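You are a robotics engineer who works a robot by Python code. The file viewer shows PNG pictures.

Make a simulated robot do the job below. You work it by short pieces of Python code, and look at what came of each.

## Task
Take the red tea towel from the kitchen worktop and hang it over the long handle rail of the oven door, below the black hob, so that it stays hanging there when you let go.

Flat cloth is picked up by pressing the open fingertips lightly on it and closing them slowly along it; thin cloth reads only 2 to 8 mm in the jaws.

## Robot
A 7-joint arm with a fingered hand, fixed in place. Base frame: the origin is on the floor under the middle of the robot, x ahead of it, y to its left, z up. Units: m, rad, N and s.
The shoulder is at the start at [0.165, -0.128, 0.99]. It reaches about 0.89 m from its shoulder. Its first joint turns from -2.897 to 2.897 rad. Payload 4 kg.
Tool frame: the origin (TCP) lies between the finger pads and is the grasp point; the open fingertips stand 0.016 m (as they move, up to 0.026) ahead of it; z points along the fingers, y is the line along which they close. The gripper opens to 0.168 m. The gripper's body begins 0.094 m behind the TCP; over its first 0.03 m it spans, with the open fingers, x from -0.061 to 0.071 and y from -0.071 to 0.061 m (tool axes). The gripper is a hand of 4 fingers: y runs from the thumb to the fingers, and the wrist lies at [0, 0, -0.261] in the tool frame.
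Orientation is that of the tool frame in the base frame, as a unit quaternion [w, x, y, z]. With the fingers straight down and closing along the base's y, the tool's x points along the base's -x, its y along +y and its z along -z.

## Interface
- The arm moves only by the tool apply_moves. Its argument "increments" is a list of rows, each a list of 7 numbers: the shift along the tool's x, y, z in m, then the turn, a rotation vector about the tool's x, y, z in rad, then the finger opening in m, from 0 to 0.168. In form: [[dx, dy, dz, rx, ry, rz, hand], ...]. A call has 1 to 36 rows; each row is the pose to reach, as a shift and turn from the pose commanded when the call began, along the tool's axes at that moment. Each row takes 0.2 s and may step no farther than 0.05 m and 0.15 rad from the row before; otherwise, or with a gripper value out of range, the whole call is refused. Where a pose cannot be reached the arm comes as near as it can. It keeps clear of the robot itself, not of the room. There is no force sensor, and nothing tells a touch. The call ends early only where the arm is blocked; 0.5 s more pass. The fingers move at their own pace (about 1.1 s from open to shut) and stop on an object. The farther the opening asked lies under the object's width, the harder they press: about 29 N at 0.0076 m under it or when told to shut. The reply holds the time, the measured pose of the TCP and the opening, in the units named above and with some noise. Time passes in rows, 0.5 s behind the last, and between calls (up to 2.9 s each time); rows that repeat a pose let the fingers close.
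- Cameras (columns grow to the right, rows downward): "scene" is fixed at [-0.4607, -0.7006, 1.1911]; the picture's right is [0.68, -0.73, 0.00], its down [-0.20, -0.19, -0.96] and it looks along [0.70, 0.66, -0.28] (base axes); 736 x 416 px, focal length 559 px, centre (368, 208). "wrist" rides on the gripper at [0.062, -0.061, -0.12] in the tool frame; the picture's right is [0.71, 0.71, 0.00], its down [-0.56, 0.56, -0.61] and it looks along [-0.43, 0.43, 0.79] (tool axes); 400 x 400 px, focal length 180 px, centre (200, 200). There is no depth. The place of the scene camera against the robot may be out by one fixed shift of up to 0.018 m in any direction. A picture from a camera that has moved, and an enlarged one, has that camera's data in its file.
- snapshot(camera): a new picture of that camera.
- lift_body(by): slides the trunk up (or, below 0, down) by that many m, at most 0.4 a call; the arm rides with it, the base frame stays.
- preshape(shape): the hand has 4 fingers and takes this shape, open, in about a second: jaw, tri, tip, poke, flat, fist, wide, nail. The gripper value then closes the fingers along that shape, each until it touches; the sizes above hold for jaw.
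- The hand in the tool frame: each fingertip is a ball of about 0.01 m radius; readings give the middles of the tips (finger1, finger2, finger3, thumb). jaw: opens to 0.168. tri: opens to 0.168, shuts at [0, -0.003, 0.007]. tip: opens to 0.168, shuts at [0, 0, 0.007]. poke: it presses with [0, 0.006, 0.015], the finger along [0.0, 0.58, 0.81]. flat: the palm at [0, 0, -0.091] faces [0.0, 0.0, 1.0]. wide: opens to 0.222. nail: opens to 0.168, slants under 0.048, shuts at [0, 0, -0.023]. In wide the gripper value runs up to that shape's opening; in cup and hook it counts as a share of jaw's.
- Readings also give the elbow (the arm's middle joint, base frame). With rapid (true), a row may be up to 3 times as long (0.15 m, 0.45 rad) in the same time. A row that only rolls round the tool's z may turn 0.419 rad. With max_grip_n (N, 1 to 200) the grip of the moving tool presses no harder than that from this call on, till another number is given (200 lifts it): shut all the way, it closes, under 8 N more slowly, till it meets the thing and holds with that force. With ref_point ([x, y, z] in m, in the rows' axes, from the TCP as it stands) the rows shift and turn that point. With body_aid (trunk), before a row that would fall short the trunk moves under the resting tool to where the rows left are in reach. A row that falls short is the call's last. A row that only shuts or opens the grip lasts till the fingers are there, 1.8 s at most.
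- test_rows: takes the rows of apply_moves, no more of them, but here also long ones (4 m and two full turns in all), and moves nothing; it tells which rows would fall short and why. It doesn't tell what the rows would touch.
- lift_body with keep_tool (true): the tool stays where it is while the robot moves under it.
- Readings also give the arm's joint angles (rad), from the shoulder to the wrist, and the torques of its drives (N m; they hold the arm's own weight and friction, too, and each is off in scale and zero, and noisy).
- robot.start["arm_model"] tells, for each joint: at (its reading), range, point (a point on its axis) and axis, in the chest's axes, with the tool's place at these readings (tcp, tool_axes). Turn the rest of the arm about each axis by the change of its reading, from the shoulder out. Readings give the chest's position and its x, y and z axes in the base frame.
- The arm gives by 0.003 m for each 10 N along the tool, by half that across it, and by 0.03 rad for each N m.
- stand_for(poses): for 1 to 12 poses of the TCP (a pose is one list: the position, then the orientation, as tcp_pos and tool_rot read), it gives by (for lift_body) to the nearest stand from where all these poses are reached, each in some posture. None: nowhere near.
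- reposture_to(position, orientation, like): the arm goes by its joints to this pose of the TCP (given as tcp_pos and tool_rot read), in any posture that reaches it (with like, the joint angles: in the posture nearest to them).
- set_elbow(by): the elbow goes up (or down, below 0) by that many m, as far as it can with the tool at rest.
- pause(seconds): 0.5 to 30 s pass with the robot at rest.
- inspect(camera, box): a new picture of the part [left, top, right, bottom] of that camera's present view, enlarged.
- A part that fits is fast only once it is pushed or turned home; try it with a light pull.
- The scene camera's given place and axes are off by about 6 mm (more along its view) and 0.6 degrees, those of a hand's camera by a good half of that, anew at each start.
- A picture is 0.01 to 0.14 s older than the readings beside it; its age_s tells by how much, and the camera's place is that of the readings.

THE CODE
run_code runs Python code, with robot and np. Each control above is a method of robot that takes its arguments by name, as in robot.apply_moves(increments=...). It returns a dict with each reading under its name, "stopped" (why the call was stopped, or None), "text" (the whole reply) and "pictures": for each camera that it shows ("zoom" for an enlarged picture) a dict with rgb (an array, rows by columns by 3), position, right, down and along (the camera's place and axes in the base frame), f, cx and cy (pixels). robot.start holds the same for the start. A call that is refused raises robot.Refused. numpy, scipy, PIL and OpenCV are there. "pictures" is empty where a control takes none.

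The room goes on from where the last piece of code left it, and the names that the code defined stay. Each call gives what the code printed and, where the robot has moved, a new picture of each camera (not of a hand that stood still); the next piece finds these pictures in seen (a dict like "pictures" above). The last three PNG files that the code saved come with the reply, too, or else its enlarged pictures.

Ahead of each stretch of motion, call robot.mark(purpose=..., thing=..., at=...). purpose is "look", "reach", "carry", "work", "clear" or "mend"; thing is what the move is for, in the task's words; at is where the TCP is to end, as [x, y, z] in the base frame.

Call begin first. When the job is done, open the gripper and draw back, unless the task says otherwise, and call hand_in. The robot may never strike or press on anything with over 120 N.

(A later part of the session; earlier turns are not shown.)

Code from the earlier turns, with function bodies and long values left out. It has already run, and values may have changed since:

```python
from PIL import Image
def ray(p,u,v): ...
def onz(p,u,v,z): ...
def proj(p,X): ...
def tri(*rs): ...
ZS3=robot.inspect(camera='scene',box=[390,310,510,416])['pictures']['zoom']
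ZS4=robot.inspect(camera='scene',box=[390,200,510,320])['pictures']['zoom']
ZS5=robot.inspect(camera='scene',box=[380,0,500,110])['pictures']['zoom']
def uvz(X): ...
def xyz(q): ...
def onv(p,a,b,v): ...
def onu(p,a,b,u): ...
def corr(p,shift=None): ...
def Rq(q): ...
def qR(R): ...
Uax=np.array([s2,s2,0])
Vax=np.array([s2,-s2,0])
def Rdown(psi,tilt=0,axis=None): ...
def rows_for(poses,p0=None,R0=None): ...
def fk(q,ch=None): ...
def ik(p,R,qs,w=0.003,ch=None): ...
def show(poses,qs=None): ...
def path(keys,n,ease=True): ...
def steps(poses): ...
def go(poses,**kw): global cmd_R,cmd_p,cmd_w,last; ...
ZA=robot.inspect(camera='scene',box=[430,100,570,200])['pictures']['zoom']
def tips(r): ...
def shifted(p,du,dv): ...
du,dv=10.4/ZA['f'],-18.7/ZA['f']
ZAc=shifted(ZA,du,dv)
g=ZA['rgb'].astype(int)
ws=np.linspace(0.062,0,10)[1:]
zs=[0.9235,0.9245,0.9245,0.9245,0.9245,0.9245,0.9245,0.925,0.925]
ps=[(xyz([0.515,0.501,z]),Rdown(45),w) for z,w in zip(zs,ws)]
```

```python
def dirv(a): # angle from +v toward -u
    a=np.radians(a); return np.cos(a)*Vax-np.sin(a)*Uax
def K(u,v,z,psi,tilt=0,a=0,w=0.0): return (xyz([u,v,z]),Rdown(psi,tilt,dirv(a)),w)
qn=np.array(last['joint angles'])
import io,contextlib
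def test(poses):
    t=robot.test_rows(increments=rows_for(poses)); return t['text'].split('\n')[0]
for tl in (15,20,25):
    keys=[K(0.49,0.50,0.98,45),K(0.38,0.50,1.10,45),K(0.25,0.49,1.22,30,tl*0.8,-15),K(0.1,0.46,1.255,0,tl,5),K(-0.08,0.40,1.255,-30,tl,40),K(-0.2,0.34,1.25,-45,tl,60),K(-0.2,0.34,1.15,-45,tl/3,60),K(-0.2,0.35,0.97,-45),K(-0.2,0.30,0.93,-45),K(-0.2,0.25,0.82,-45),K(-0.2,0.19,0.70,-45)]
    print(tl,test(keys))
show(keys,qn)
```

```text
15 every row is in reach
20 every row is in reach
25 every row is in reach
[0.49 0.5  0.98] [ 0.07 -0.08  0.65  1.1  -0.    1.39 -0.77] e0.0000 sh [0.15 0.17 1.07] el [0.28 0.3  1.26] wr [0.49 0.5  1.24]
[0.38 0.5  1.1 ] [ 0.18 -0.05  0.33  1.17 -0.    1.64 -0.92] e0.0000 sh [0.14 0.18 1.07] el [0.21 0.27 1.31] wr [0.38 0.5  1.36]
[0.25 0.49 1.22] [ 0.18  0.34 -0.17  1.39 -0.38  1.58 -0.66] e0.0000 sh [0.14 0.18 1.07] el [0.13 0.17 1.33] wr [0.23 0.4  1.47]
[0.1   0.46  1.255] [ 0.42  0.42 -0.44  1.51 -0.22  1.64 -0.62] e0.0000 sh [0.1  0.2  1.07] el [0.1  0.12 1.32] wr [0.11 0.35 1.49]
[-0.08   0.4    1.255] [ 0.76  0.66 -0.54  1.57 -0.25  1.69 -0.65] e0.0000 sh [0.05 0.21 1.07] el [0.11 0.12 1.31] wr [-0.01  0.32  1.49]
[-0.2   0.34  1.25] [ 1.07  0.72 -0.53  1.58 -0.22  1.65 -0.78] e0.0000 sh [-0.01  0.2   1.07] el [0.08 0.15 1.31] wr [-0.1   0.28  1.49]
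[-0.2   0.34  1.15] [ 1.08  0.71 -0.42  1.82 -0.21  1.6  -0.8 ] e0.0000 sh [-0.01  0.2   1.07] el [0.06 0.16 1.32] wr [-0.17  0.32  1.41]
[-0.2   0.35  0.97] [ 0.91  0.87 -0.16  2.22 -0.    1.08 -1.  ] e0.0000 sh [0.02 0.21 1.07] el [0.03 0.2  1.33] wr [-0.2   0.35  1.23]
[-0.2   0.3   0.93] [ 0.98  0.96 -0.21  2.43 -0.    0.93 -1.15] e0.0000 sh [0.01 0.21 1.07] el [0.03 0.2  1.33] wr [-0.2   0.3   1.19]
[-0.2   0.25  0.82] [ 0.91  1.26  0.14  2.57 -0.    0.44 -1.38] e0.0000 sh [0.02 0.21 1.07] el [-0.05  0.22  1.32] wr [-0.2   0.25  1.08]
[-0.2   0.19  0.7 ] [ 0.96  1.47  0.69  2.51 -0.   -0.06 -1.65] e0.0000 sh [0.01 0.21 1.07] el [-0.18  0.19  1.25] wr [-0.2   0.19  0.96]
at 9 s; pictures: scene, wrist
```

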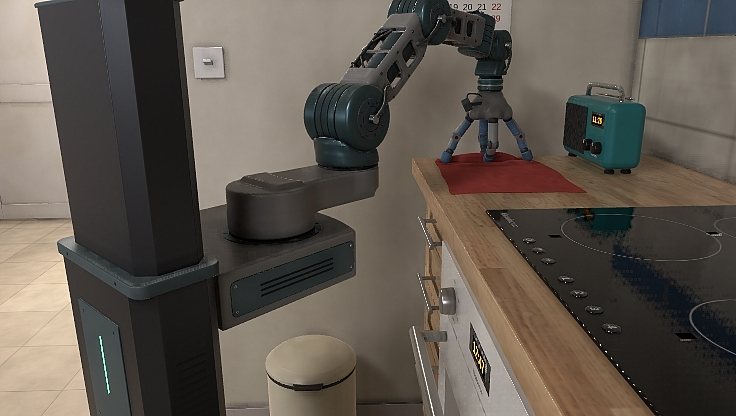

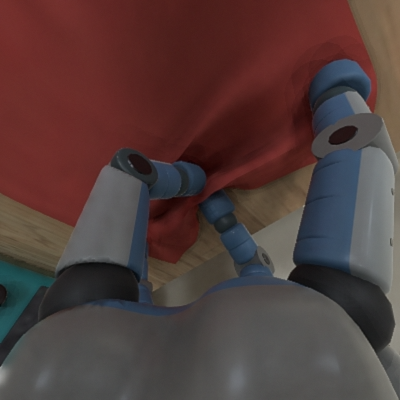

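```python
keys=[K(0.505,0.50,0.98,45),K(0.42,0.50,1.12,42,3,-35),K(0.27,0.49,1.25,22,16,-15)]
ps=path(keys,16); print(steps(ps),test(ps))
robot.mark(purpose='carry',thing='red tea towel',at=list(map(float,keys[-1][0])))
go(ps)
ZB=robot.inspect(camera='scene',box=[380,0,640,220])['pictures']['zoom']
```

```text
(np.float64(0.03303924437470634), 0.06702041759040528) every row is in reach
time: 12.4
tcp_pos: [0.5376, -0.1552, 1.2489]
tool_rot: [0.138, 0.554, 0.821, 0.012]
width: 0.0254
shape: tip
fingertips: [[0.0975, 0.0003, 0.0047], [-0.0007, 0.0047, -0.0015], [-0.0963, 0.0002, 0.0045], [-0.0004, -0.013, 0.0016]]
joint angles: [0.03, 0.422, 0.017, 1.054, -0.068, 1.794, -0.773]
joint torques: [-0.55, 0.2, -7.03, -6.08, -0.1, -0.31, 0.05]
elbow: [0.2632, -0.0245, 1.3328]
joints allow a turn about the tool's z of: [4.014, -2.793]
trunk travel left (down, up): [-0.553, 0.037]
chest position: [-0.0008, -0.0009, 1.0692]
chest axes: [[1.0, 0.0, 0.0], [0.0, 1.0, 0.0001], [0.0, -0.0001, 1.0]]
tcp uvz [0.2704 0.4899 1.2489] cmd [0.27 0.49 1.25] stopped None
at 12 s; pictures: scene, wrist, 040_zoom.png
```

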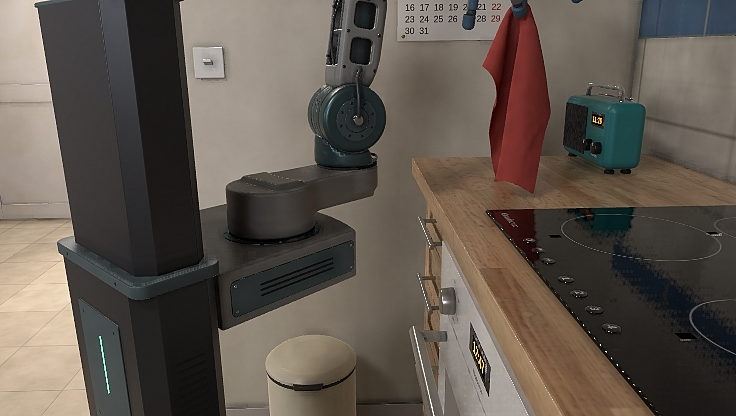

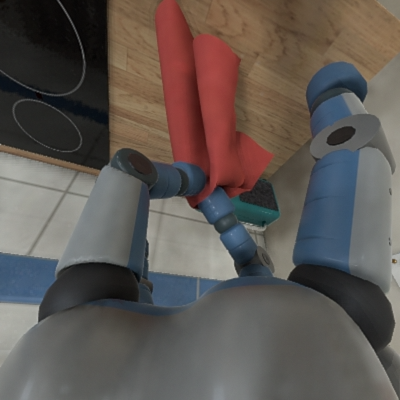

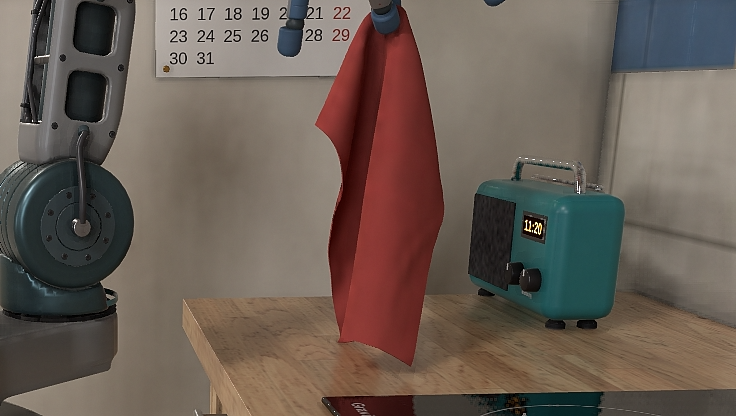

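```python
ZWD=robot.inspect(camera='wrist',box=[100,0,320,220])['pictures']['zoom']
ZC=robot.inspect(camera='scene',box=[440,110,600,205])['pictures']['zoom']
WD=robot.snapshot(camera='wrist')['pictures']['wrist']
print(uvz(WD['position']),uvz(WD['along']),uvz(WD['right']))
```

```text
[0.2297 0.3797 1.3419] [ 0.284   0.7541 -0.5923] [ 0.928  -0.3717 -0.0281]
at 15 s; pictures: 042_zoom.png, 043_zoom.png
```

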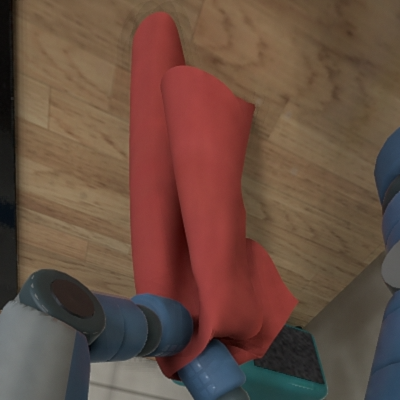

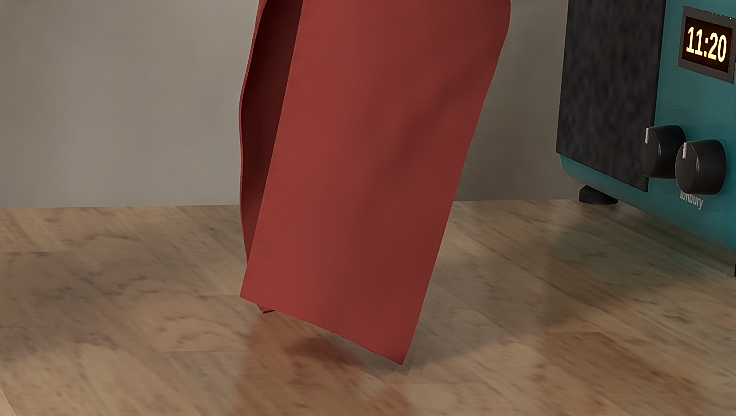

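```python
ZB2=robot.inspect(camera='scene',box=[380,0,640,220])['pictures']['zoom']
def sc(p): return shifted(p,du,dv)
for nm,a,b in [('left fold bottom',(ZC,241,297),(ZWD,152,12)),('wing corner',(ZB2,316,124),(ZWD,255,104)),('wing corner b',(ZB2,316,124),(ZWD,175,67)),('wing2',(ZB2,443,215),(ZWD,299,303)),('B',(ZC,265,313),(ZWD,255,104)),('B2',(ZC,265,313),(ZWD,175,67)),('wing3',(ZB2,316,124),(ZWD,299,303))]:
    X,e=tri(ray(sc(a[0]),*a[1:]),ray(*b));print(nm,uvz(X),np.round(e,4))
print(onz(sc(ZC),403,365,0.912),uvz(onz(sc(ZC),403,366,0.908)))
im=Image.fromarray(ZB2['rgb']).crop((280,0,480,400)).resize((600,1200),Image.LANCZOS)
a=np.asarray(im).astype(float); a=np.clip((a/255)**0.7*255*1.1,0,255).astype(np.uint8); Image.fromarray(a).save('t1.png')
```

```text
left fold bottom [0.213  0.4362 0.9433] [0.0005 0.0005]
wing corner [0.2757 0.4201 1.1494] [0.0031 0.0031]
wing corner b [0.2367 0.4163 1.1517] [0.0022 0.0022]
wing2 [0.4695 0.6156 1.0277] [0.016 0.016]
B [0.3339 0.4721 0.9056] [0.0079 0.0079]
B2 [0.2447 0.4601 0.9288] [0.0038 0.0038]
wing3 [0.3632 0.4704 1.16  ] [0.0296 0.0296]
[ 0.5113 -0.2107  0.912 ] [0.2257 0.5149 0.908 ]
at 18 s; pictures: t1.png
```

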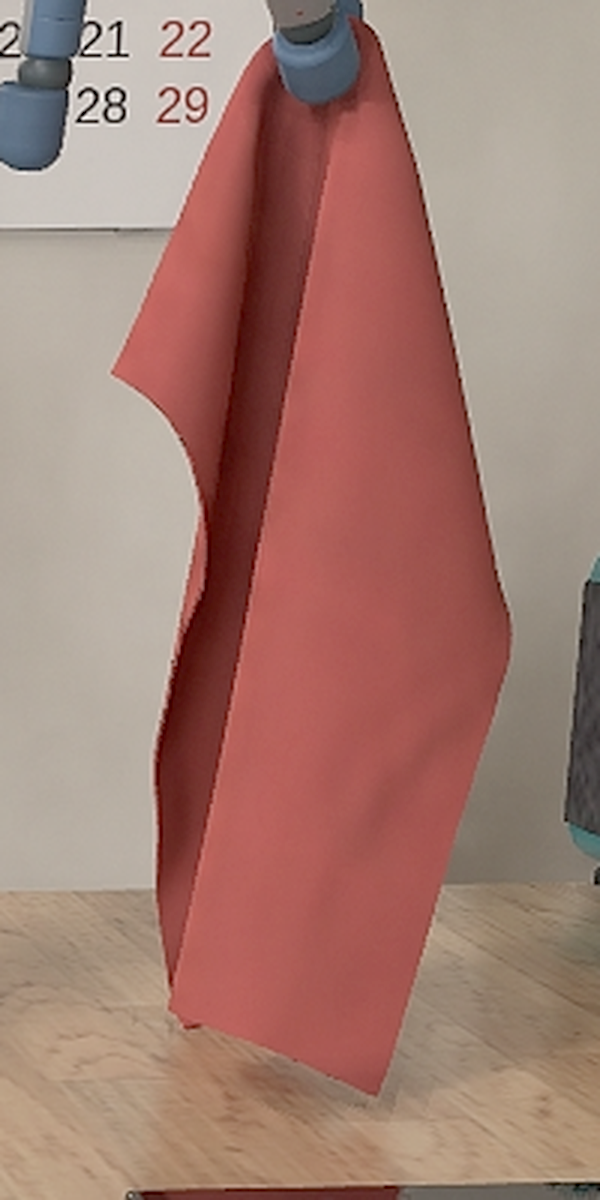

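```python
keys=[K(0.20,0.48,1.272,12,21,-8),K(0.07,0.45,1.278,-8,23,12),K(-0.08,0.385,1.275,-30,22,40),K(-0.18,0.29,1.255,-43,18,65),K(-0.19,0.265,1.20,-45,9,70),K(-0.19,0.265,1.14,-45,0,70)]
ps=path(keys,24); print(steps(ps),test(ps))
show(keys,last['joint angles'])
```

```text
(np.float64(0.03445260070399184), 0.07916195109922546) every row is in reach
[0.2   0.48  1.272] [ 0.1   0.52 -0.15  1.17 -0.05  1.76 -0.78] e0.0000 sh [0.15 0.17 1.07] el [0.15 0.17 1.33] wr [0.19 0.39 1.52]
[0.07  0.45  1.278] [ 0.29  0.69 -0.34  1.32 -0.03  1.76 -0.81] e0.0000 sh [0.12 0.19 1.07] el [0.13 0.14 1.33] wr [0.09 0.35 1.52]
[-0.08   0.385  1.275] [ 0.63  0.85 -0.44  1.4  -0.01  1.8  -0.94] e0.0000 sh [0.07 0.21 1.07] el [0.12 0.15 1.32] wr [-0.02  0.31  1.52]
[-0.18   0.29   1.255] [ 0.99  0.94 -0.5   1.5   0.01  1.83 -1.19] e0.0000 sh [0.01 0.21 1.07] el [0.09 0.17 1.32] wr [-0.11  0.26  1.5 ]
[-0.19   0.265  1.2  ] [ 1.06  0.98 -0.5   1.69  0.02  1.8  -1.26] e0.0000 sh [-0.    0.2   1.07] el [0.09 0.17 1.32] wr [-0.15  0.25  1.46]
[-0.19   0.265  1.14 ] [ 1.05  0.99 -0.44  1.86  0.    1.72 -1.25] e0.0000 sh [-0.    0.2   1.07] el [0.07 0.18 1.32] wr [-0.19  0.27  1.4 ]
at 18 s; pictures: scene, wrist
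```

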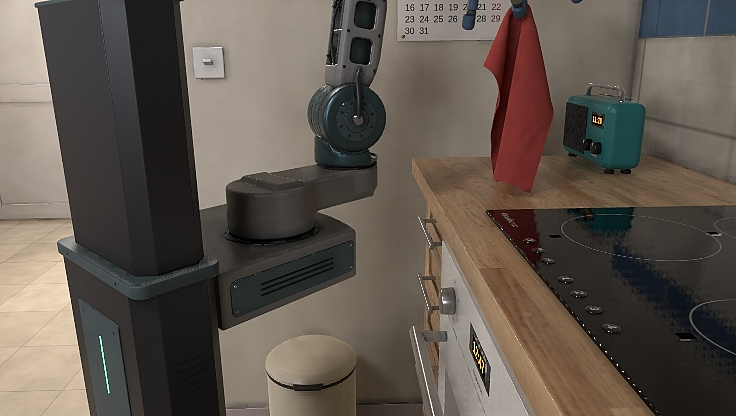

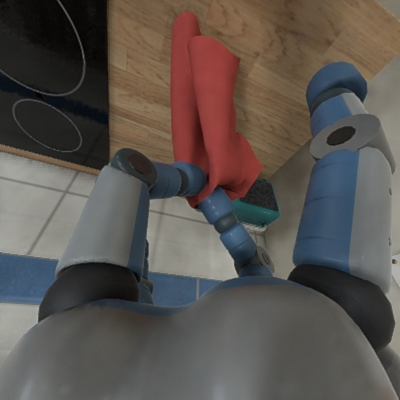

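```python
robot.mark(purpose='carry',thing='red tea towel',at=list(map(float,keys[-1][0])))
go(ps)
ZB=robot.inspect(camera='scene',box=[330,60,560,416])['pictures']['zoom']
ZWE=robot.inspect(camera='wrist',box=[80,0,320,240])['pictures']['zoom']
```

```text
time: 23.5
tcp_pos: [0.0542, -0.3213, 1.1402]
tool_rot: [0.001, 0.924, 0.382, -0.001]
width: 0.0254
shape: tip
fingertips: [[0.0975, 0.0003, 0.0047], [-0.0007, 0.0047, -0.0015], [-0.0963, 0.0002, 0.0045], [-0.0004, -0.013, 0.0016]]
joint angles: [1.011, 1.045, -0.422, 1.848, 0.0, 1.712, -1.269]
joint torques: [-0.46, -0.05, -2.72, -6.79, 0.04, -0.01, 0.01]
elbow: [0.1809, -0.0749, 1.3255]
joints allow a turn about the tool's z of: [4.363, -2.443]
trunk travel left (down, up): [-0.553, 0.037]
chest position: [-0.0007, -0.0007, 1.0688]
chest axes: [[1.0, 0.0, -0.0001], [0.0, 1.0, -0.0001], [0.0001, 0.0001, 1.0]]
tcp uvz [-0.1889  0.2655  1.1402] cmd [-0.19   0.265  1.14 ] stopped None
at 24 s; pictures: scene, wrist, 049_zoom.png, 050_zoom.png
```

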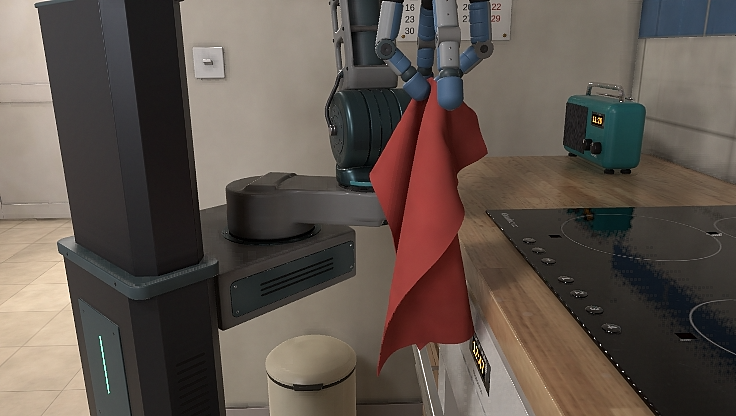

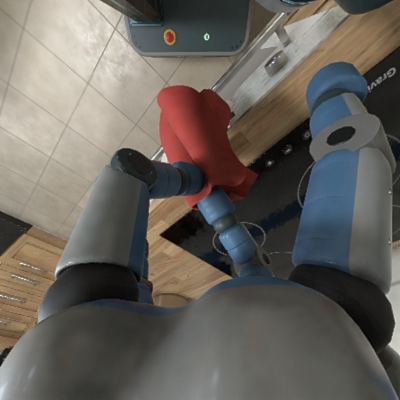

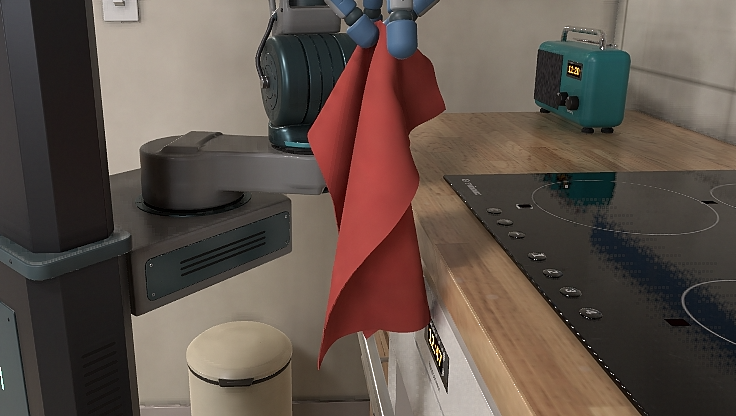

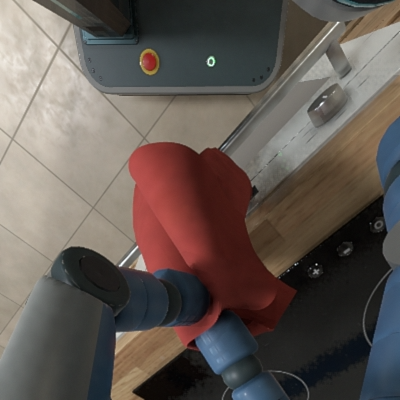

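```python
ZD=robot.inspect(camera='scene',box=[340,280,520,400])['pictures']['zoom']
ZWF=robot.inspect(camera='wrist',box=[140,60,270,190])['pictures']['zoom']
ZWG=robot.inspect(camera='wrist',box=[220,0,330,110])['pictures']['zoom']
SE=robot.snapshot(camera='scene')['pictures']['scene']
def up(p,name,box=None,k=2,g=0.75):
    im=Image.fromarray(p['rgb'])
    if box: im=im.crop(box)
    im=im.resize((im.width*k,im.height*k),Image.LANCZOS)
    a=np.asarray(im).astype(float); Image.fromarray(np.clip((a/255)**g*255*1.05,0,255).astype(np.uint8)).save(name)
up(ZD,'a.png');up(ZWF,'b.png');up(ZWG,'c.png')
print(uvz(ZWF['position']))
```

```text
[-0.1286  0.2041  1.2595]
at 26 s; pictures: a.png, b.png, c.png
```

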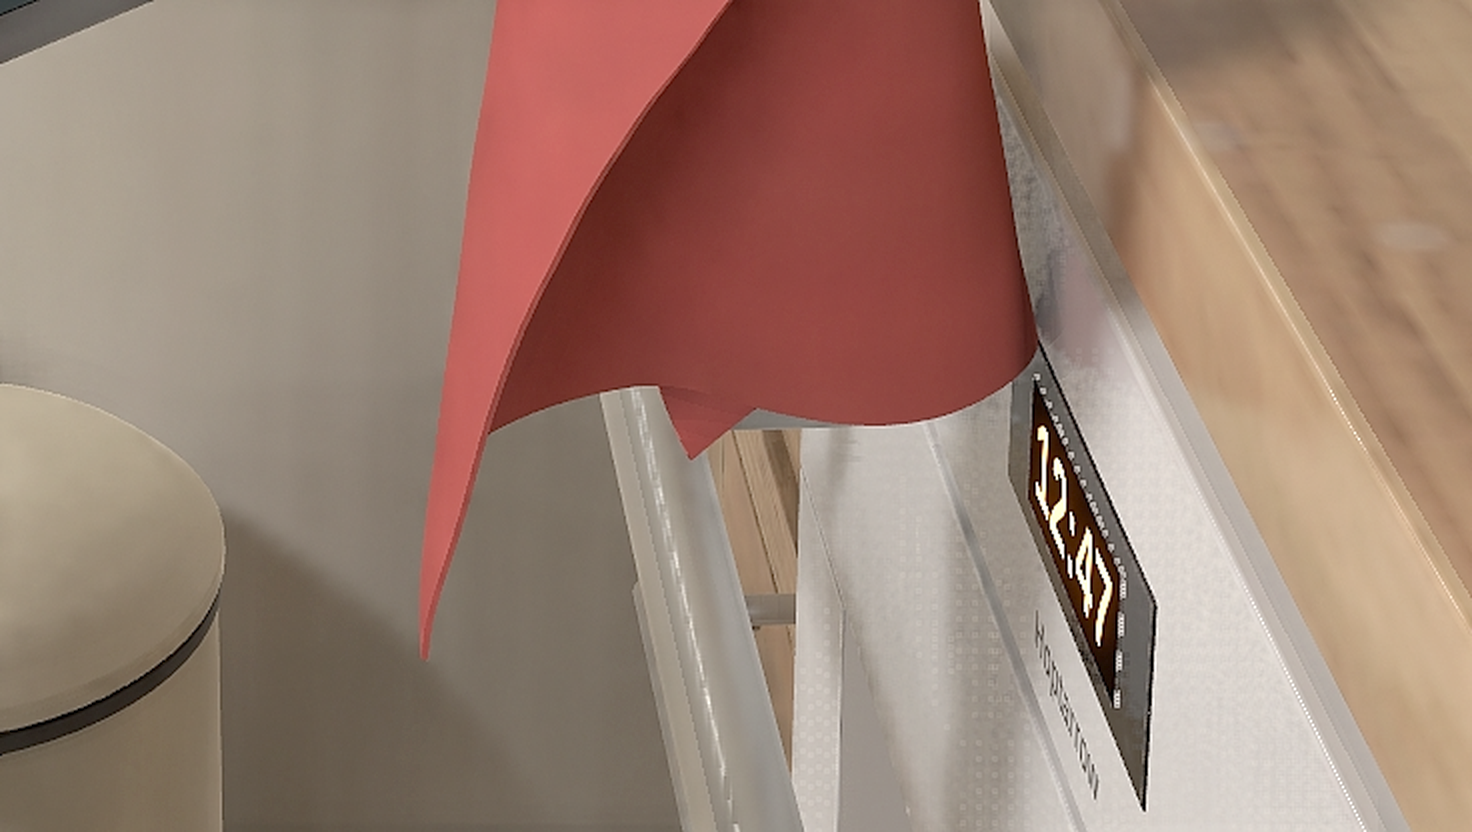

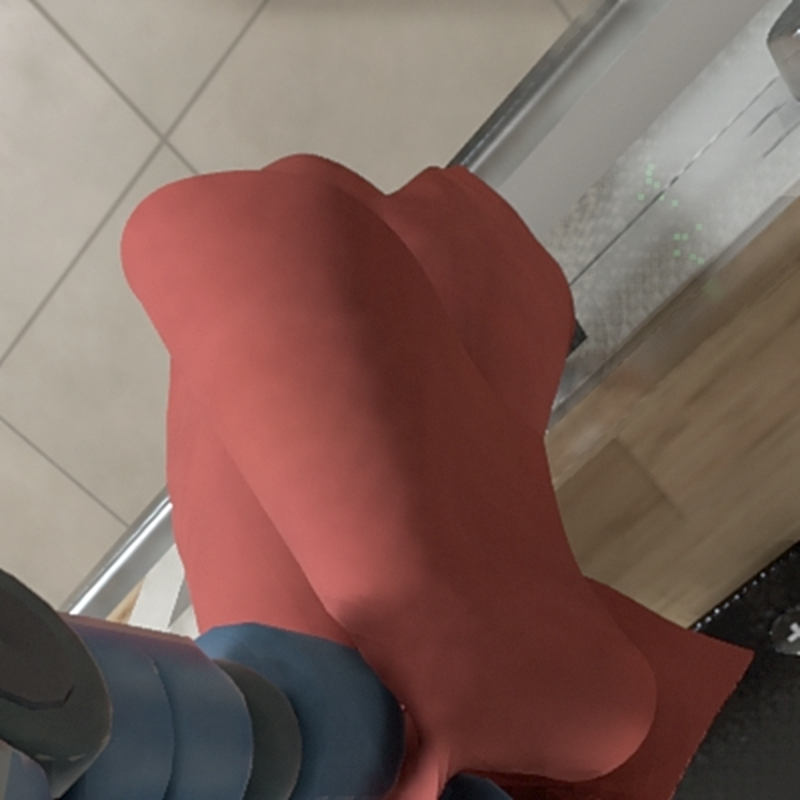

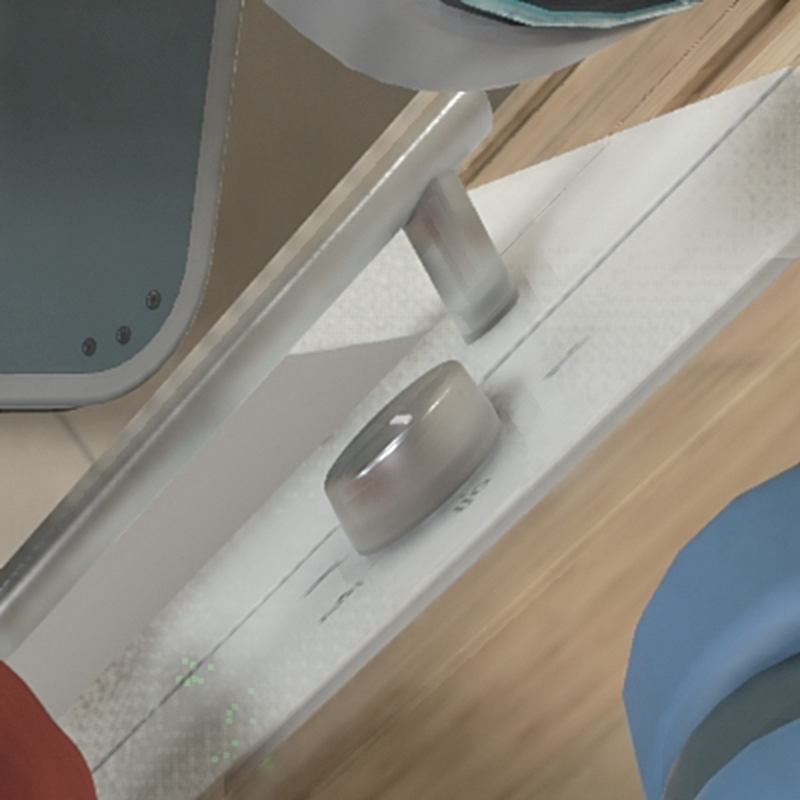

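```python
for X in tips(last): print(uvz(X),proj(sc(SE),X))
for nm,a,b in [('post foot',(ZS3,352,103),(ZWG,245,157)),('rail end',(ZS3,232,80),(ZWG,230,53)),('knob face',(ZS4,333,351),(ZWG,196,213)),('knob foot',(ZS4,388,351),(ZWG,216,245))]:
    X,e=tri(ray(sc(a[0]),*a[1:]),ray(*b));print(nm,uvz(X),np.round(e,4))
# rail as a line along u: intersect in the v-z plane
def vz(p,a,b):
    o,d=ray(p,a,b);o,d=uvz(o),uvz(d);return o[1:],d[1:]/np.linalg.norm(d[1:])
def x2(r1,r2):
    t=np.linalg.solve(np.c_[r1[1],-r2[1]],r2[0]-r1[0]);return r1[0]+t[0]*r1[1]
print('rail',x2(vz(sc(ZS3),311,414),vz(ZWG,5,305)),x2(vz(sc(ZS3),240,120),vz(ZWG,175,115)),x2(vz(sc(ZS3),311,414),vz(ZWF,62,277)))
print('door line',x2(vz(sc(ZS3),440,240),vz(ZWG,100,335)))
print('counter edge',[uvz(onz(ZWG,*q,0.907)) for q in [(399,165),(150,390)]], uvz(onz(sc(ZD),680,220,0.907)))
for u in (-0.28,-0.24,-0.2,-0.16,-0.12):
    print(u,'A',onu(sc(ZD),212,330,u),'B',onu(sc(ZD),346,229,u),'fold in',onu(sc(ZD),519,175,u))
```

```text
[-0.0914  0.266   1.1352] [425.4538  88.3543]
[-0.1896  0.2702  1.1417] [440.8077  89.2746]
[-0.2852  0.2656  1.136 ] [451.3917 103.3644]
[-0.1893  0.2525  1.1386] [424.8908  92.1399]
post foot [0.035  0.3276 0.7067] [0.0017 0.0017]
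rail end [0.0505 0.2773 0.7106] [0.001 0.001]
knob face [-0.0237  0.3069  0.8017] [0.0003 0.0003]
knob foot [-0.023   0.33    0.8005] [0.0018 0.0018]
rail [0.2751 0.7293] [0.275 0.723] [0.2686 0.7576]
door line [0.3303 0.7505]
counter edge [array([0.019 , 0.3285, 0.907 ]), array([-0.0995,  0.3278,  0.907 ])] [-0.3354  0.3339  0.907 ]
-0.28 A [-0.28    0.2046  0.8383] B [-0.28    0.2466  0.8736] fold in [-0.28    0.3005  0.8915]
-0.24 A [-0.24    0.2072  0.8122] B [-0.24    0.2523  0.8501] fold in [-0.24    0.3102  0.8693]
-0.2 A [-0.2     0.2098  0.7862] B [-0.2     0.258   0.8267] fold in [-0.2     0.3198  0.8472]
-0.16 A [-0.16    0.2124  0.7601] B [-0.16    0.2637  0.8032] fold in [-0.16    0.3295  0.825 ]
-0.12 A [-0.12   0.215  0.734] B [-0.12    0.2693  0.7797] fold in [-0.12    0.3392  0.8029]
at 26 s; pictures: none, as the robot has not moved
```

```python
for q in [(222,84),(152,78),(62,120),(285,150),(84,240),(376,327)]:
    print(q,[np.round(uvz(onz(ZWF,*q,z))[:2],3) for z in (0.80,0.85,0.95,1.03)])
X,e=tri(ray(sc(ZD),346,229),ray(ZWF,222,84));print(uvz(X),e)
X,e=tri(ray(sc(SE),487,152),ray(ZWF,376,327));print(uvz(X),e)
X,e=tri(ray(sc(SE),370,176),ray(ZWF,75,100));print(uvz(X),e)
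ZE=robot.inspect(camera='scene',box=[330,60,530,230])['pictures']['zoom']
ZF=robot.inspect(camera='scene',box=[330,210,530,380])['pictures']['zoom']
up(ZE,'a.png');up(ZF,'b.png')
```

```text
(222, 84) [array([-0.144,  0.256]), array([-0.143,  0.251]), array([-0.139,  0.239]), array([-0.136,  0.23 ])]
(152, 78) [array([-0.177,  0.219]), array([-0.172,  0.217]), array([-0.161,  0.214]), array([-0.153,  0.211])]
(62, 120) [array([-0.243,  0.19 ]), array([-0.23 ,  0.191]), array([-0.205,  0.194]), array([-0.186,  0.197])]
(285, 150) [array([-0.139,  0.321]), array([-0.138,  0.308]), array([-0.136,  0.283]), array([-0.134,  0.263])]
(84, 240) [array([-0.3  ,  0.256]), array([-0.282,  0.251]), array([-0.244,  0.239]), array([-0.214,  0.23 ])]
(376, 327) [array([-0.173,  0.497]), array([-0.168,  0.465]), array([-0.159,  0.401]), array([-0.151,  0.35 ])]
[-0.1449  0.2613  0.794 ] [np.float64(0.004456665753086584), np.float64(0.004456665753086507)]
[-0.1482  0.334   1.061 ] [np.float64(0.00295487173034225), np.float64(0.0029548717303422424)]
[-0.175   0.1942  1.0396] [np.float64(0.002515365617984165), np.float64(0.0025153656179841954)]
at 26 s; pictures: a.png, b.png
```

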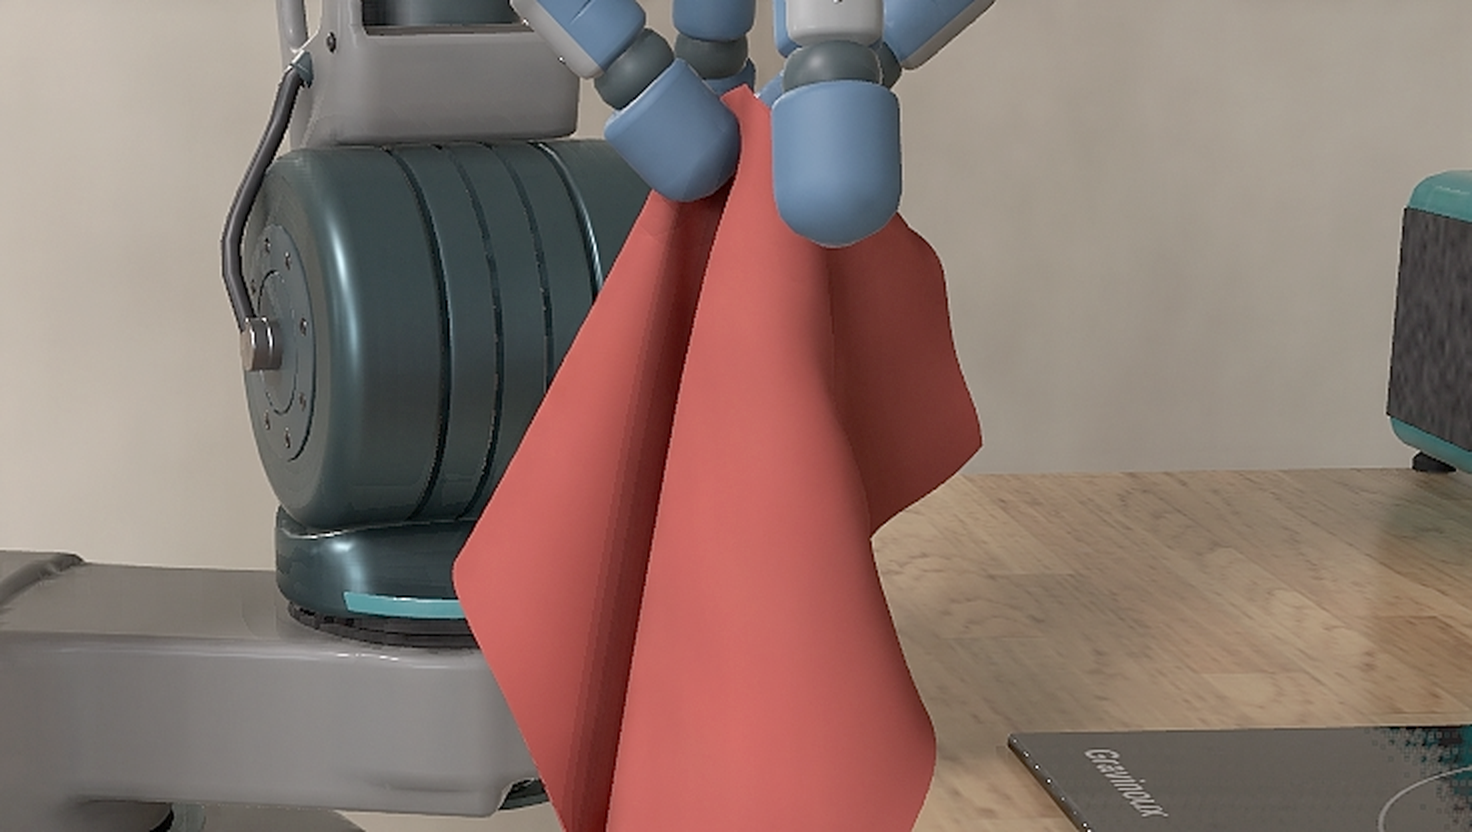

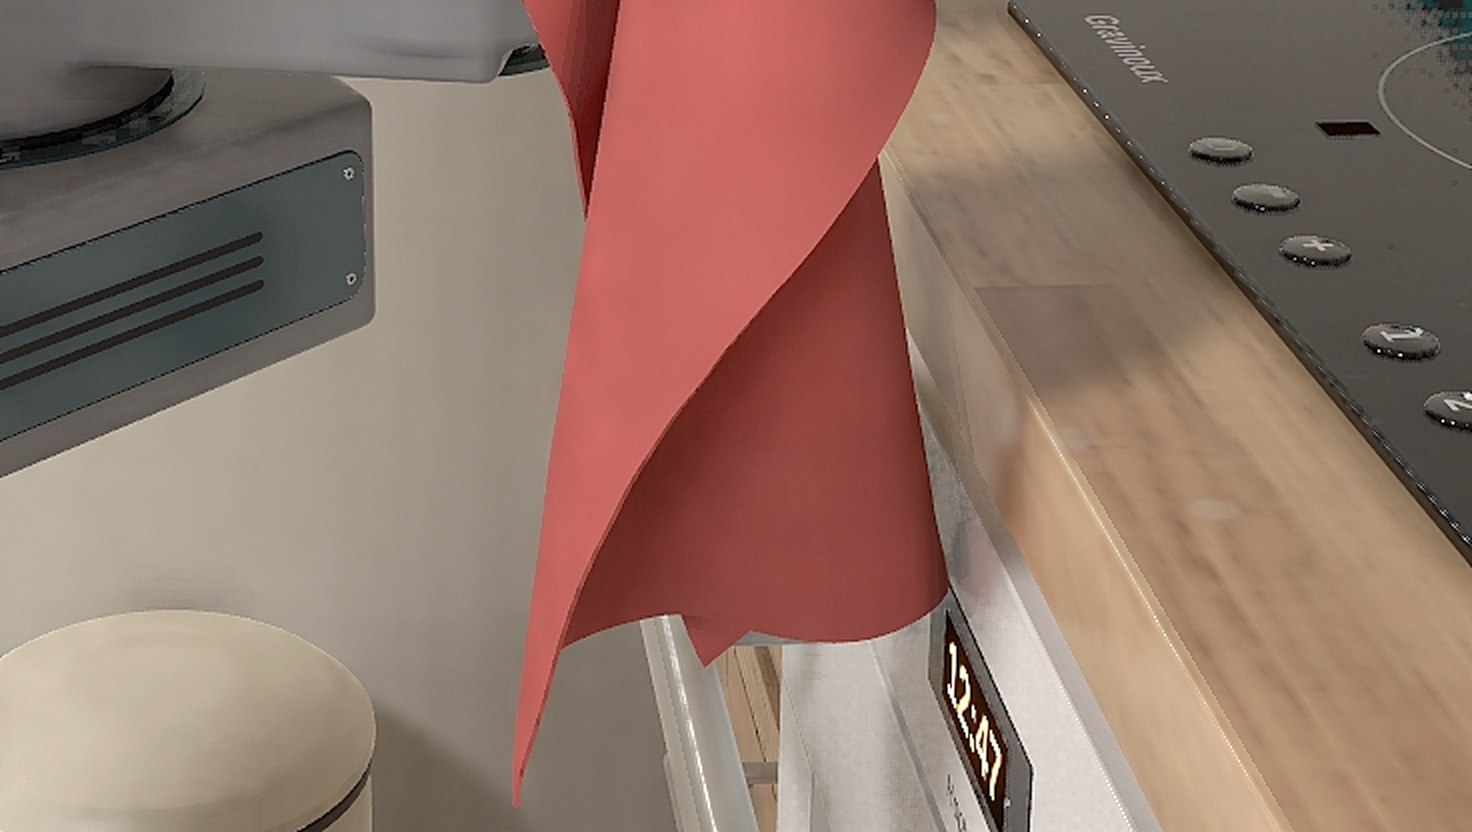

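```python
keys=[K(-0.195,0.35,1.125,-15),K(-0.21,0.415,1.06,5)]
ps=path(keys,13); print(steps(ps),test(ps))
robot.mark(purpose='carry',thing='red tea towel',at=list(map(float,keys[-1][0])))
go(ps)
ZF=robot.inspect(camera='scene',box=[370,236,600,416])['pictures']['zoom']
ZWF=robot.inspect(camera='wrist',box=[90,0,310,220])['pictures']['zoom']
```

```text
(np.float64(0.024192031651344467), 0.08675621696679199) every row is in reach
time: 28.9
tcp_pos: [0.1445, -0.4422, 1.0595]
tool_rot: [0.003, 0.675, 0.738, 0.002]
width: 0.0254
shape: tip
fingertips: [[0.0975, 0.0003, 0.0047], [-0.0007, 0.0047, -0.0015], [-0.0963, 0.0002, 0.0045], [-0.0004, -0.013, 0.0016]]
joint angles: [0.925, 0.709, -0.056, 1.799, -0.037, 1.398, -1.686]
joint torques: [0.15, 0.48, -7.75, -6.83, -0.1, -0.08, 0.05]
elbow: [0.1574, -0.155, 1.3351]
joints allow a turn about the tool's z of: [4.712, -1.396]
trunk travel left (down, up): [-0.553, 0.037]
chest position: [-0.0009, -0.0009, 1.0688]
chest axes: [[1.0, 0.0, 0.0001], [0.0, 1.0, 0.0001], [-0.0001, -0.0001, 1.0]]
tcp uvz [-0.2105  0.4149  1.0595] cmd [-0.21   0.415  1.06 ] stopped None
at 29 s; pictures: scene, wrist, 060_zoom.png, 061_zoom.png
```

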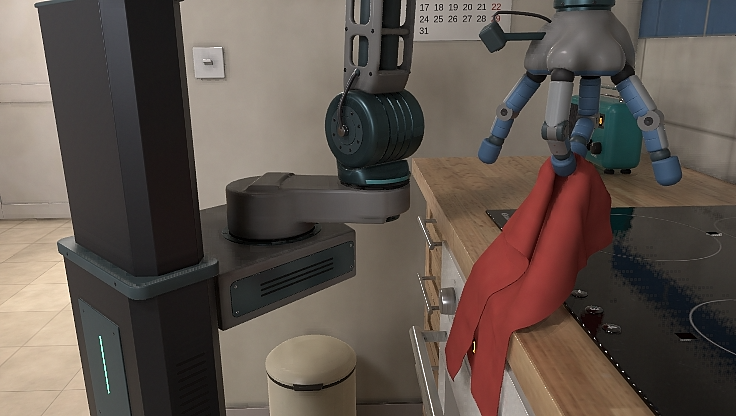

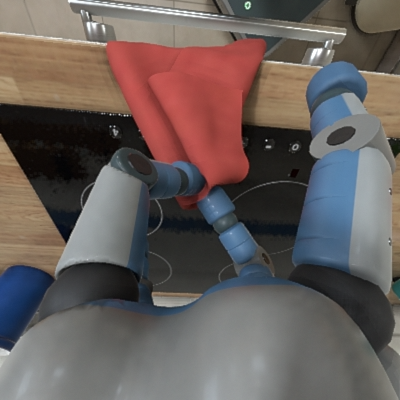

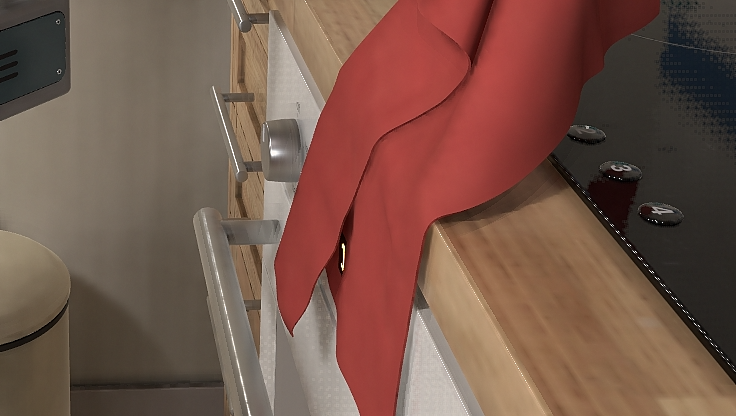

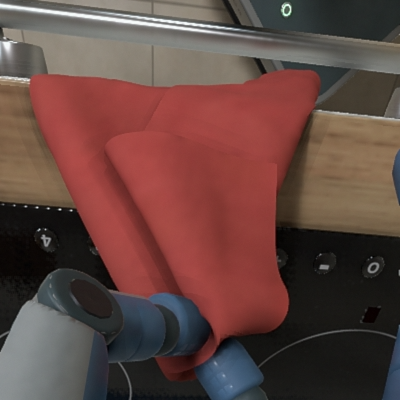

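```python
keys=[K(-0.21,0.40,1.01,5),K(-0.21,0.368,0.963,3)]
ps=path(keys,10); print(steps(ps),test(ps))
robot.mark(purpose='carry',thing='red tea towel',at=list(map(float,keys[-1][0])))
go(ps)
ZF=robot.inspect(camera='scene',box=[370,236,600,416])['pictures']['zoom']
ZWF=robot.inspect(camera='wrist',box=[70,0,310,240])['pictures']['zoom']
```

```text
(np.float64(0.015488004564198493), 0.009485095227092288) every row is in reach
time: 32.7
tcp_pos: [0.1117, -0.4101, 0.9625]
tool_rot: [0.001, 0.686, 0.727, 0.001]
width: 0.0254
shape: tip
fingertips: [[0.0975, 0.0003, 0.0047], [-0.0007, 0.0047, -0.0015], [-0.0963, 0.0002, 0.0045], [-0.0004, -0.013, 0.0016]]
joint angles: [0.932, 0.812, -0.087, 2.176, -0.005, 1.052, -1.796]
joint torques: [-0.17, -0.15, -6.36, -6.5, 0.06, 0.07, 0.0]
elbow: [0.1574, -0.1464, 1.3349]
joints allow a turn about the tool's z of: [4.887, -1.396]
trunk travel left (down, up): [-0.553, 0.037]
chest position: [-0.0009, -0.001, 1.0688]
chest axes: [[1.0, 0.0, 0.0001], [0.0, 1.0, 0.0002], [-0.0001, -0.0002, 1.0]]
tcp uvz [-0.211   0.369   0.9625] cmd [-0.21   0.368  0.963] stopped None
at 33 s; pictures: scene, wrist, 065_zoom.png, 066_zoom.png
```

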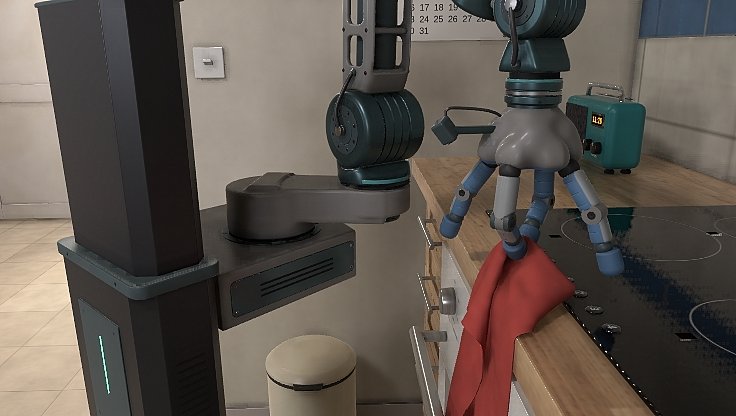

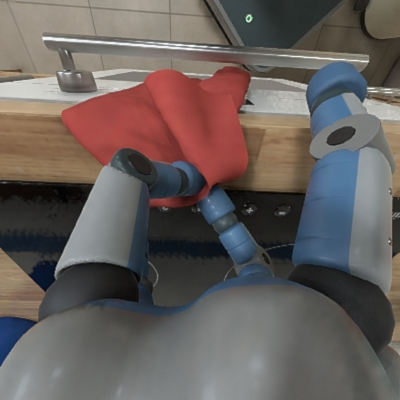

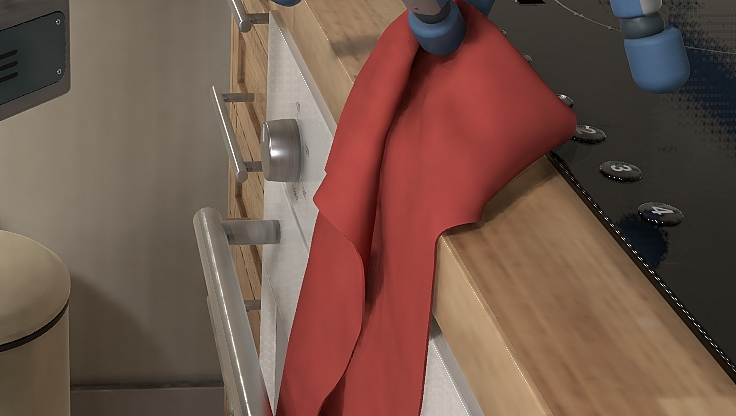

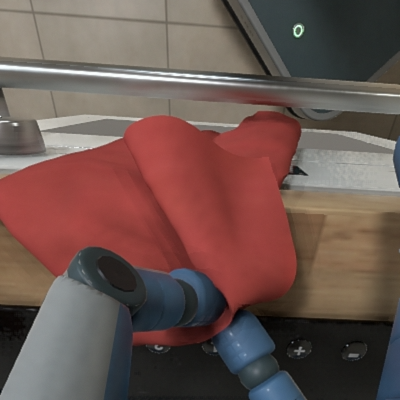

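```python
# robot column size from the scene picture
for z in (0.80,0.85,0.88,0.9,0.92):
    print(z,[np.round(onz(sc(SE),*q,z)[:2],3) for q in [(57,243),(135,288),(217,262)]])
keys=[K(-0.21,0.325,0.948,-22),K(-0.21,0.283,0.928,-42),K(-0.21,0.258,0.89,-45),K(-0.21,0.248,0.848,-45)]
arc=[K(-0.21,0.21,0.825,-45),K(-0.21,0.17,0.78,-45),K(-0.21,0.155,0.72,-45),K(-0.21,0.168,0.665,-45)]
print(test(keys+arc))
show(keys+arc,last['joint angles'])
ps=path(keys,13);print(steps(ps),test(ps))
```

```text
0.8 [array([-0.111,  0.498]), array([-0.102,  0.169]), array([0.054, 0.169])]
0.85 [array([-0.156,  0.345]), array([-0.148,  0.058]), array([-0.012,  0.058])]
0.88 [array([-0.183,  0.253]), array([-0.176, -0.009]), array([-0.051, -0.008])]
0.9 [array([-0.201,  0.191]), array([-0.194, -0.054]), array([-0.078, -0.053])]
0.92 [array([-0.219,  0.13 ]), array([-0.212, -0.098]), array([-0.104, -0.097])]
every row is in reach
[-0.21   0.325  0.948] [ 0.93  0.95 -0.15  2.29 -0.    1.   -1.49] e0.0000 sh [0.02 0.21 1.07] el [0.02 0.21 1.33] wr [-0.21  0.33  1.21]
[-0.21   0.283  0.928] [ 0.95  1.08 -0.18  2.4  -0.    0.92 -1.29] e0.0000 sh [0.01 0.21 1.07] el [0.03 0.2  1.33] wr [-0.21  0.28  1.19]
[-0.21   0.258  0.89 ] [ 0.99  1.13 -0.13  2.52 -0.    0.76 -1.33] e0.0000 sh [0.01 0.21 1.07] el [0.01 0.21 1.33] wr [-0.21  0.26  1.15]
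[-0.21   0.248  0.848] [ 0.99  1.18  0.01  2.57 -0.    0.56 -1.38] e0.0000 sh [0.01 0.21 1.07] el [-0.03  0.21  1.33] wr [-0.21  0.25  1.11]
[-0.21   0.21   0.825] [ 0.94  1.4   0.11  2.57 -0.    0.46 -1.55] e0.0000 sh [0.02 0.21 1.07] el [-0.05  0.21  1.33] wr [-0.21  0.21  1.09]
[-0.21  0.17  0.78] [ 0.97  1.55  0.31  2.57 -0.    0.26 -1.73] e0.0000 sh [0.01 0.21 1.07] el [-0.1   0.19  1.31] wr [-0.21  0.17  1.04]
[-0.21   0.155  0.72 ] [ 1.    1.58  0.6   2.51 -0.    0.03 -1.8 ] e0.0000 sh [0.01 0.2  1.07] el [-0.17  0.17  1.27] wr [-0.21  0.16  0.98]
[-0.21   0.168  0.665] [ 0.97  1.56  0.86  2.4  -0.   -0.11 -1.74] e0.0000 sh [0.01 0.21 1.07] el [-0.21  0.17  1.21] wr [-0.21  0.17  0.93]
(np.float64(0.03470543258267372), 0.10452317499321113) every row is in reach
at 33 s; pictures: scene, wrist
```

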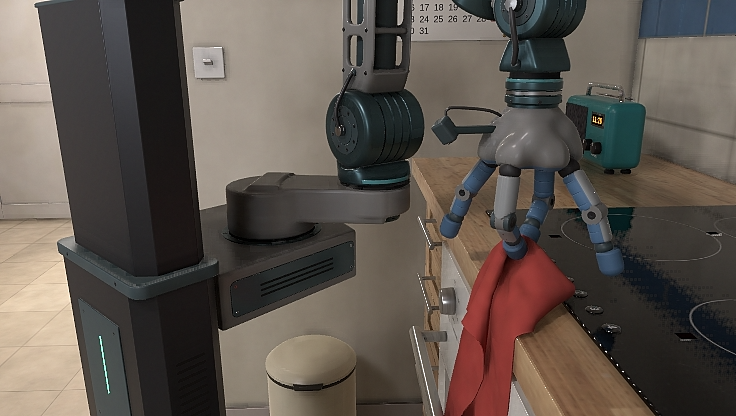

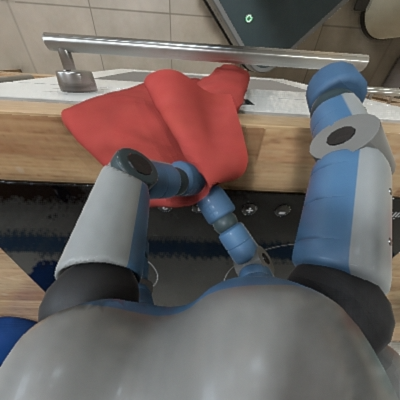

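```python
ps=path(keys,15)
robot.mark(purpose='carry',thing='red tea towel',at=list(map(float,keys[-1][0])))
go(ps)
ZF=robot.inspect(camera='scene',box=[330,256,560,416])['pictures']['zoom']
ZWF=robot.inspect(camera='wrist',box=[70,0,330,260])['pictures']['zoom']
```

```text
time: 36.6
tcp_pos: [0.0257, -0.3257, 0.848]
tool_rot: [-0.001, 0.924, 0.383, 0.0]
width: 0.0251
shape: tip
fingertips: [[0.0975, 0.0003, 0.0047], [-0.0001, 0.0038, -0.0029], [-0.0963, 0.0002, 0.0045], [-0.0004, -0.013, 0.0016]]
joint angles: [0.757, 1.442, 0.129, 2.414, 0.002, 0.6, -1.415]
joint torques: [-0.34, -0.44, -7.21, -4.29, 0.11, -0.01, 0.04]
elbow: [0.1393, -0.1702, 1.3258]
joints allow a turn about the tool's z of: [4.363, -1.571]
trunk travel left (down, up): [-0.553, 0.037]
chest position: [-0.0012, -0.0011, 1.0682]
chest axes: [[1.0, 0.0, 0.0004], [0.0, 1.0, 0.0003], [-0.0004, -0.0003, 1.0]]
tcp uvz [-0.2121  0.2485  0.848 ] cmd [-0.21   0.248  0.848] stopped None
at 37 s; pictures: scene, wrist, 072_zoom.png, 073_zoom.png
```

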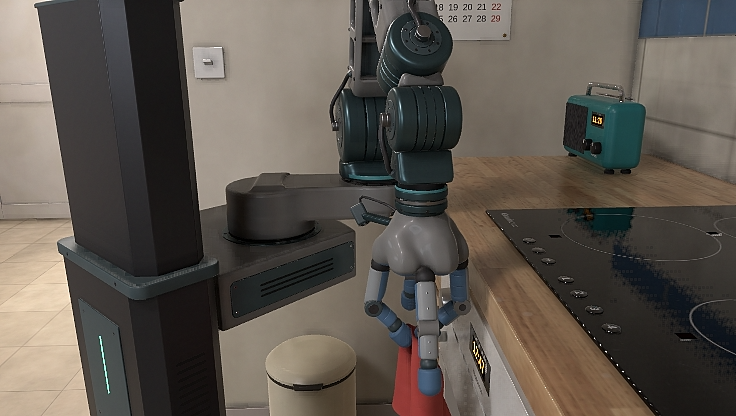

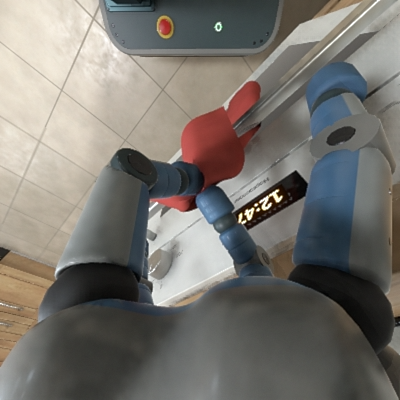

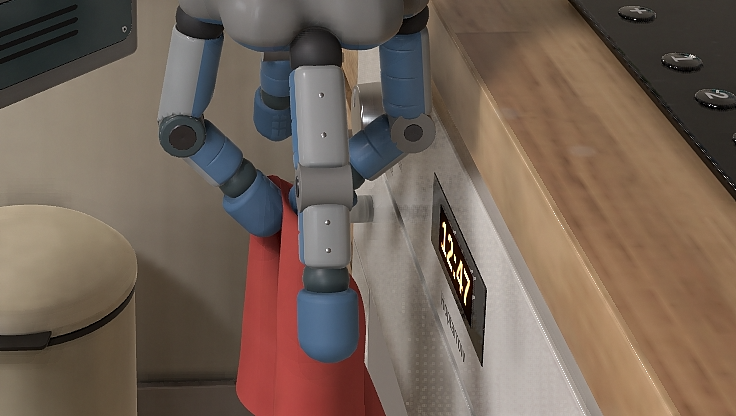

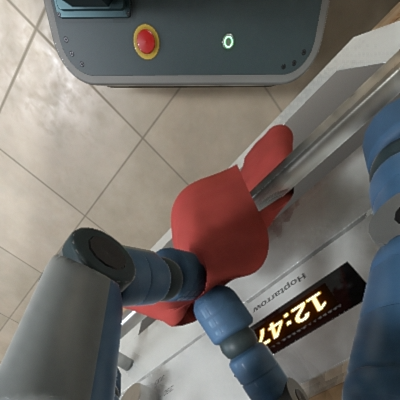

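```python
ZWH=robot.inspect(camera='wrist',box=[170,60,290,180])['pictures']['zoom']
ZWI=robot.inspect(camera='wrist',box=[130,140,250,260])['pictures']['zoom']
up(ZWH,'a.png');up(ZWI,'b.png')
print(uvz(ZWH['position']))
for v in (0.29,0.30,0.31,0.32): print(v,onv(ZWF,285,127,v))
print([proj(ZWF,xyz([u,0.277,0.71])) for u in (-0.3,-0.2,-0.1)])
```

```text
[-0.1493  0.1861  0.9667]
0.29 [-0.0947  0.29    0.5304]
0.3 [-0.0894  0.3     0.4885]
0.31 [-0.0841  0.31    0.4466]
0.32 [-0.0788  0.32    0.4046]
[array([162.3275, 287.6601]), array([230.1856, 225.9933]), array([324.61  , 140.1842])]
at 40 s; pictures: a.png, b.png
```

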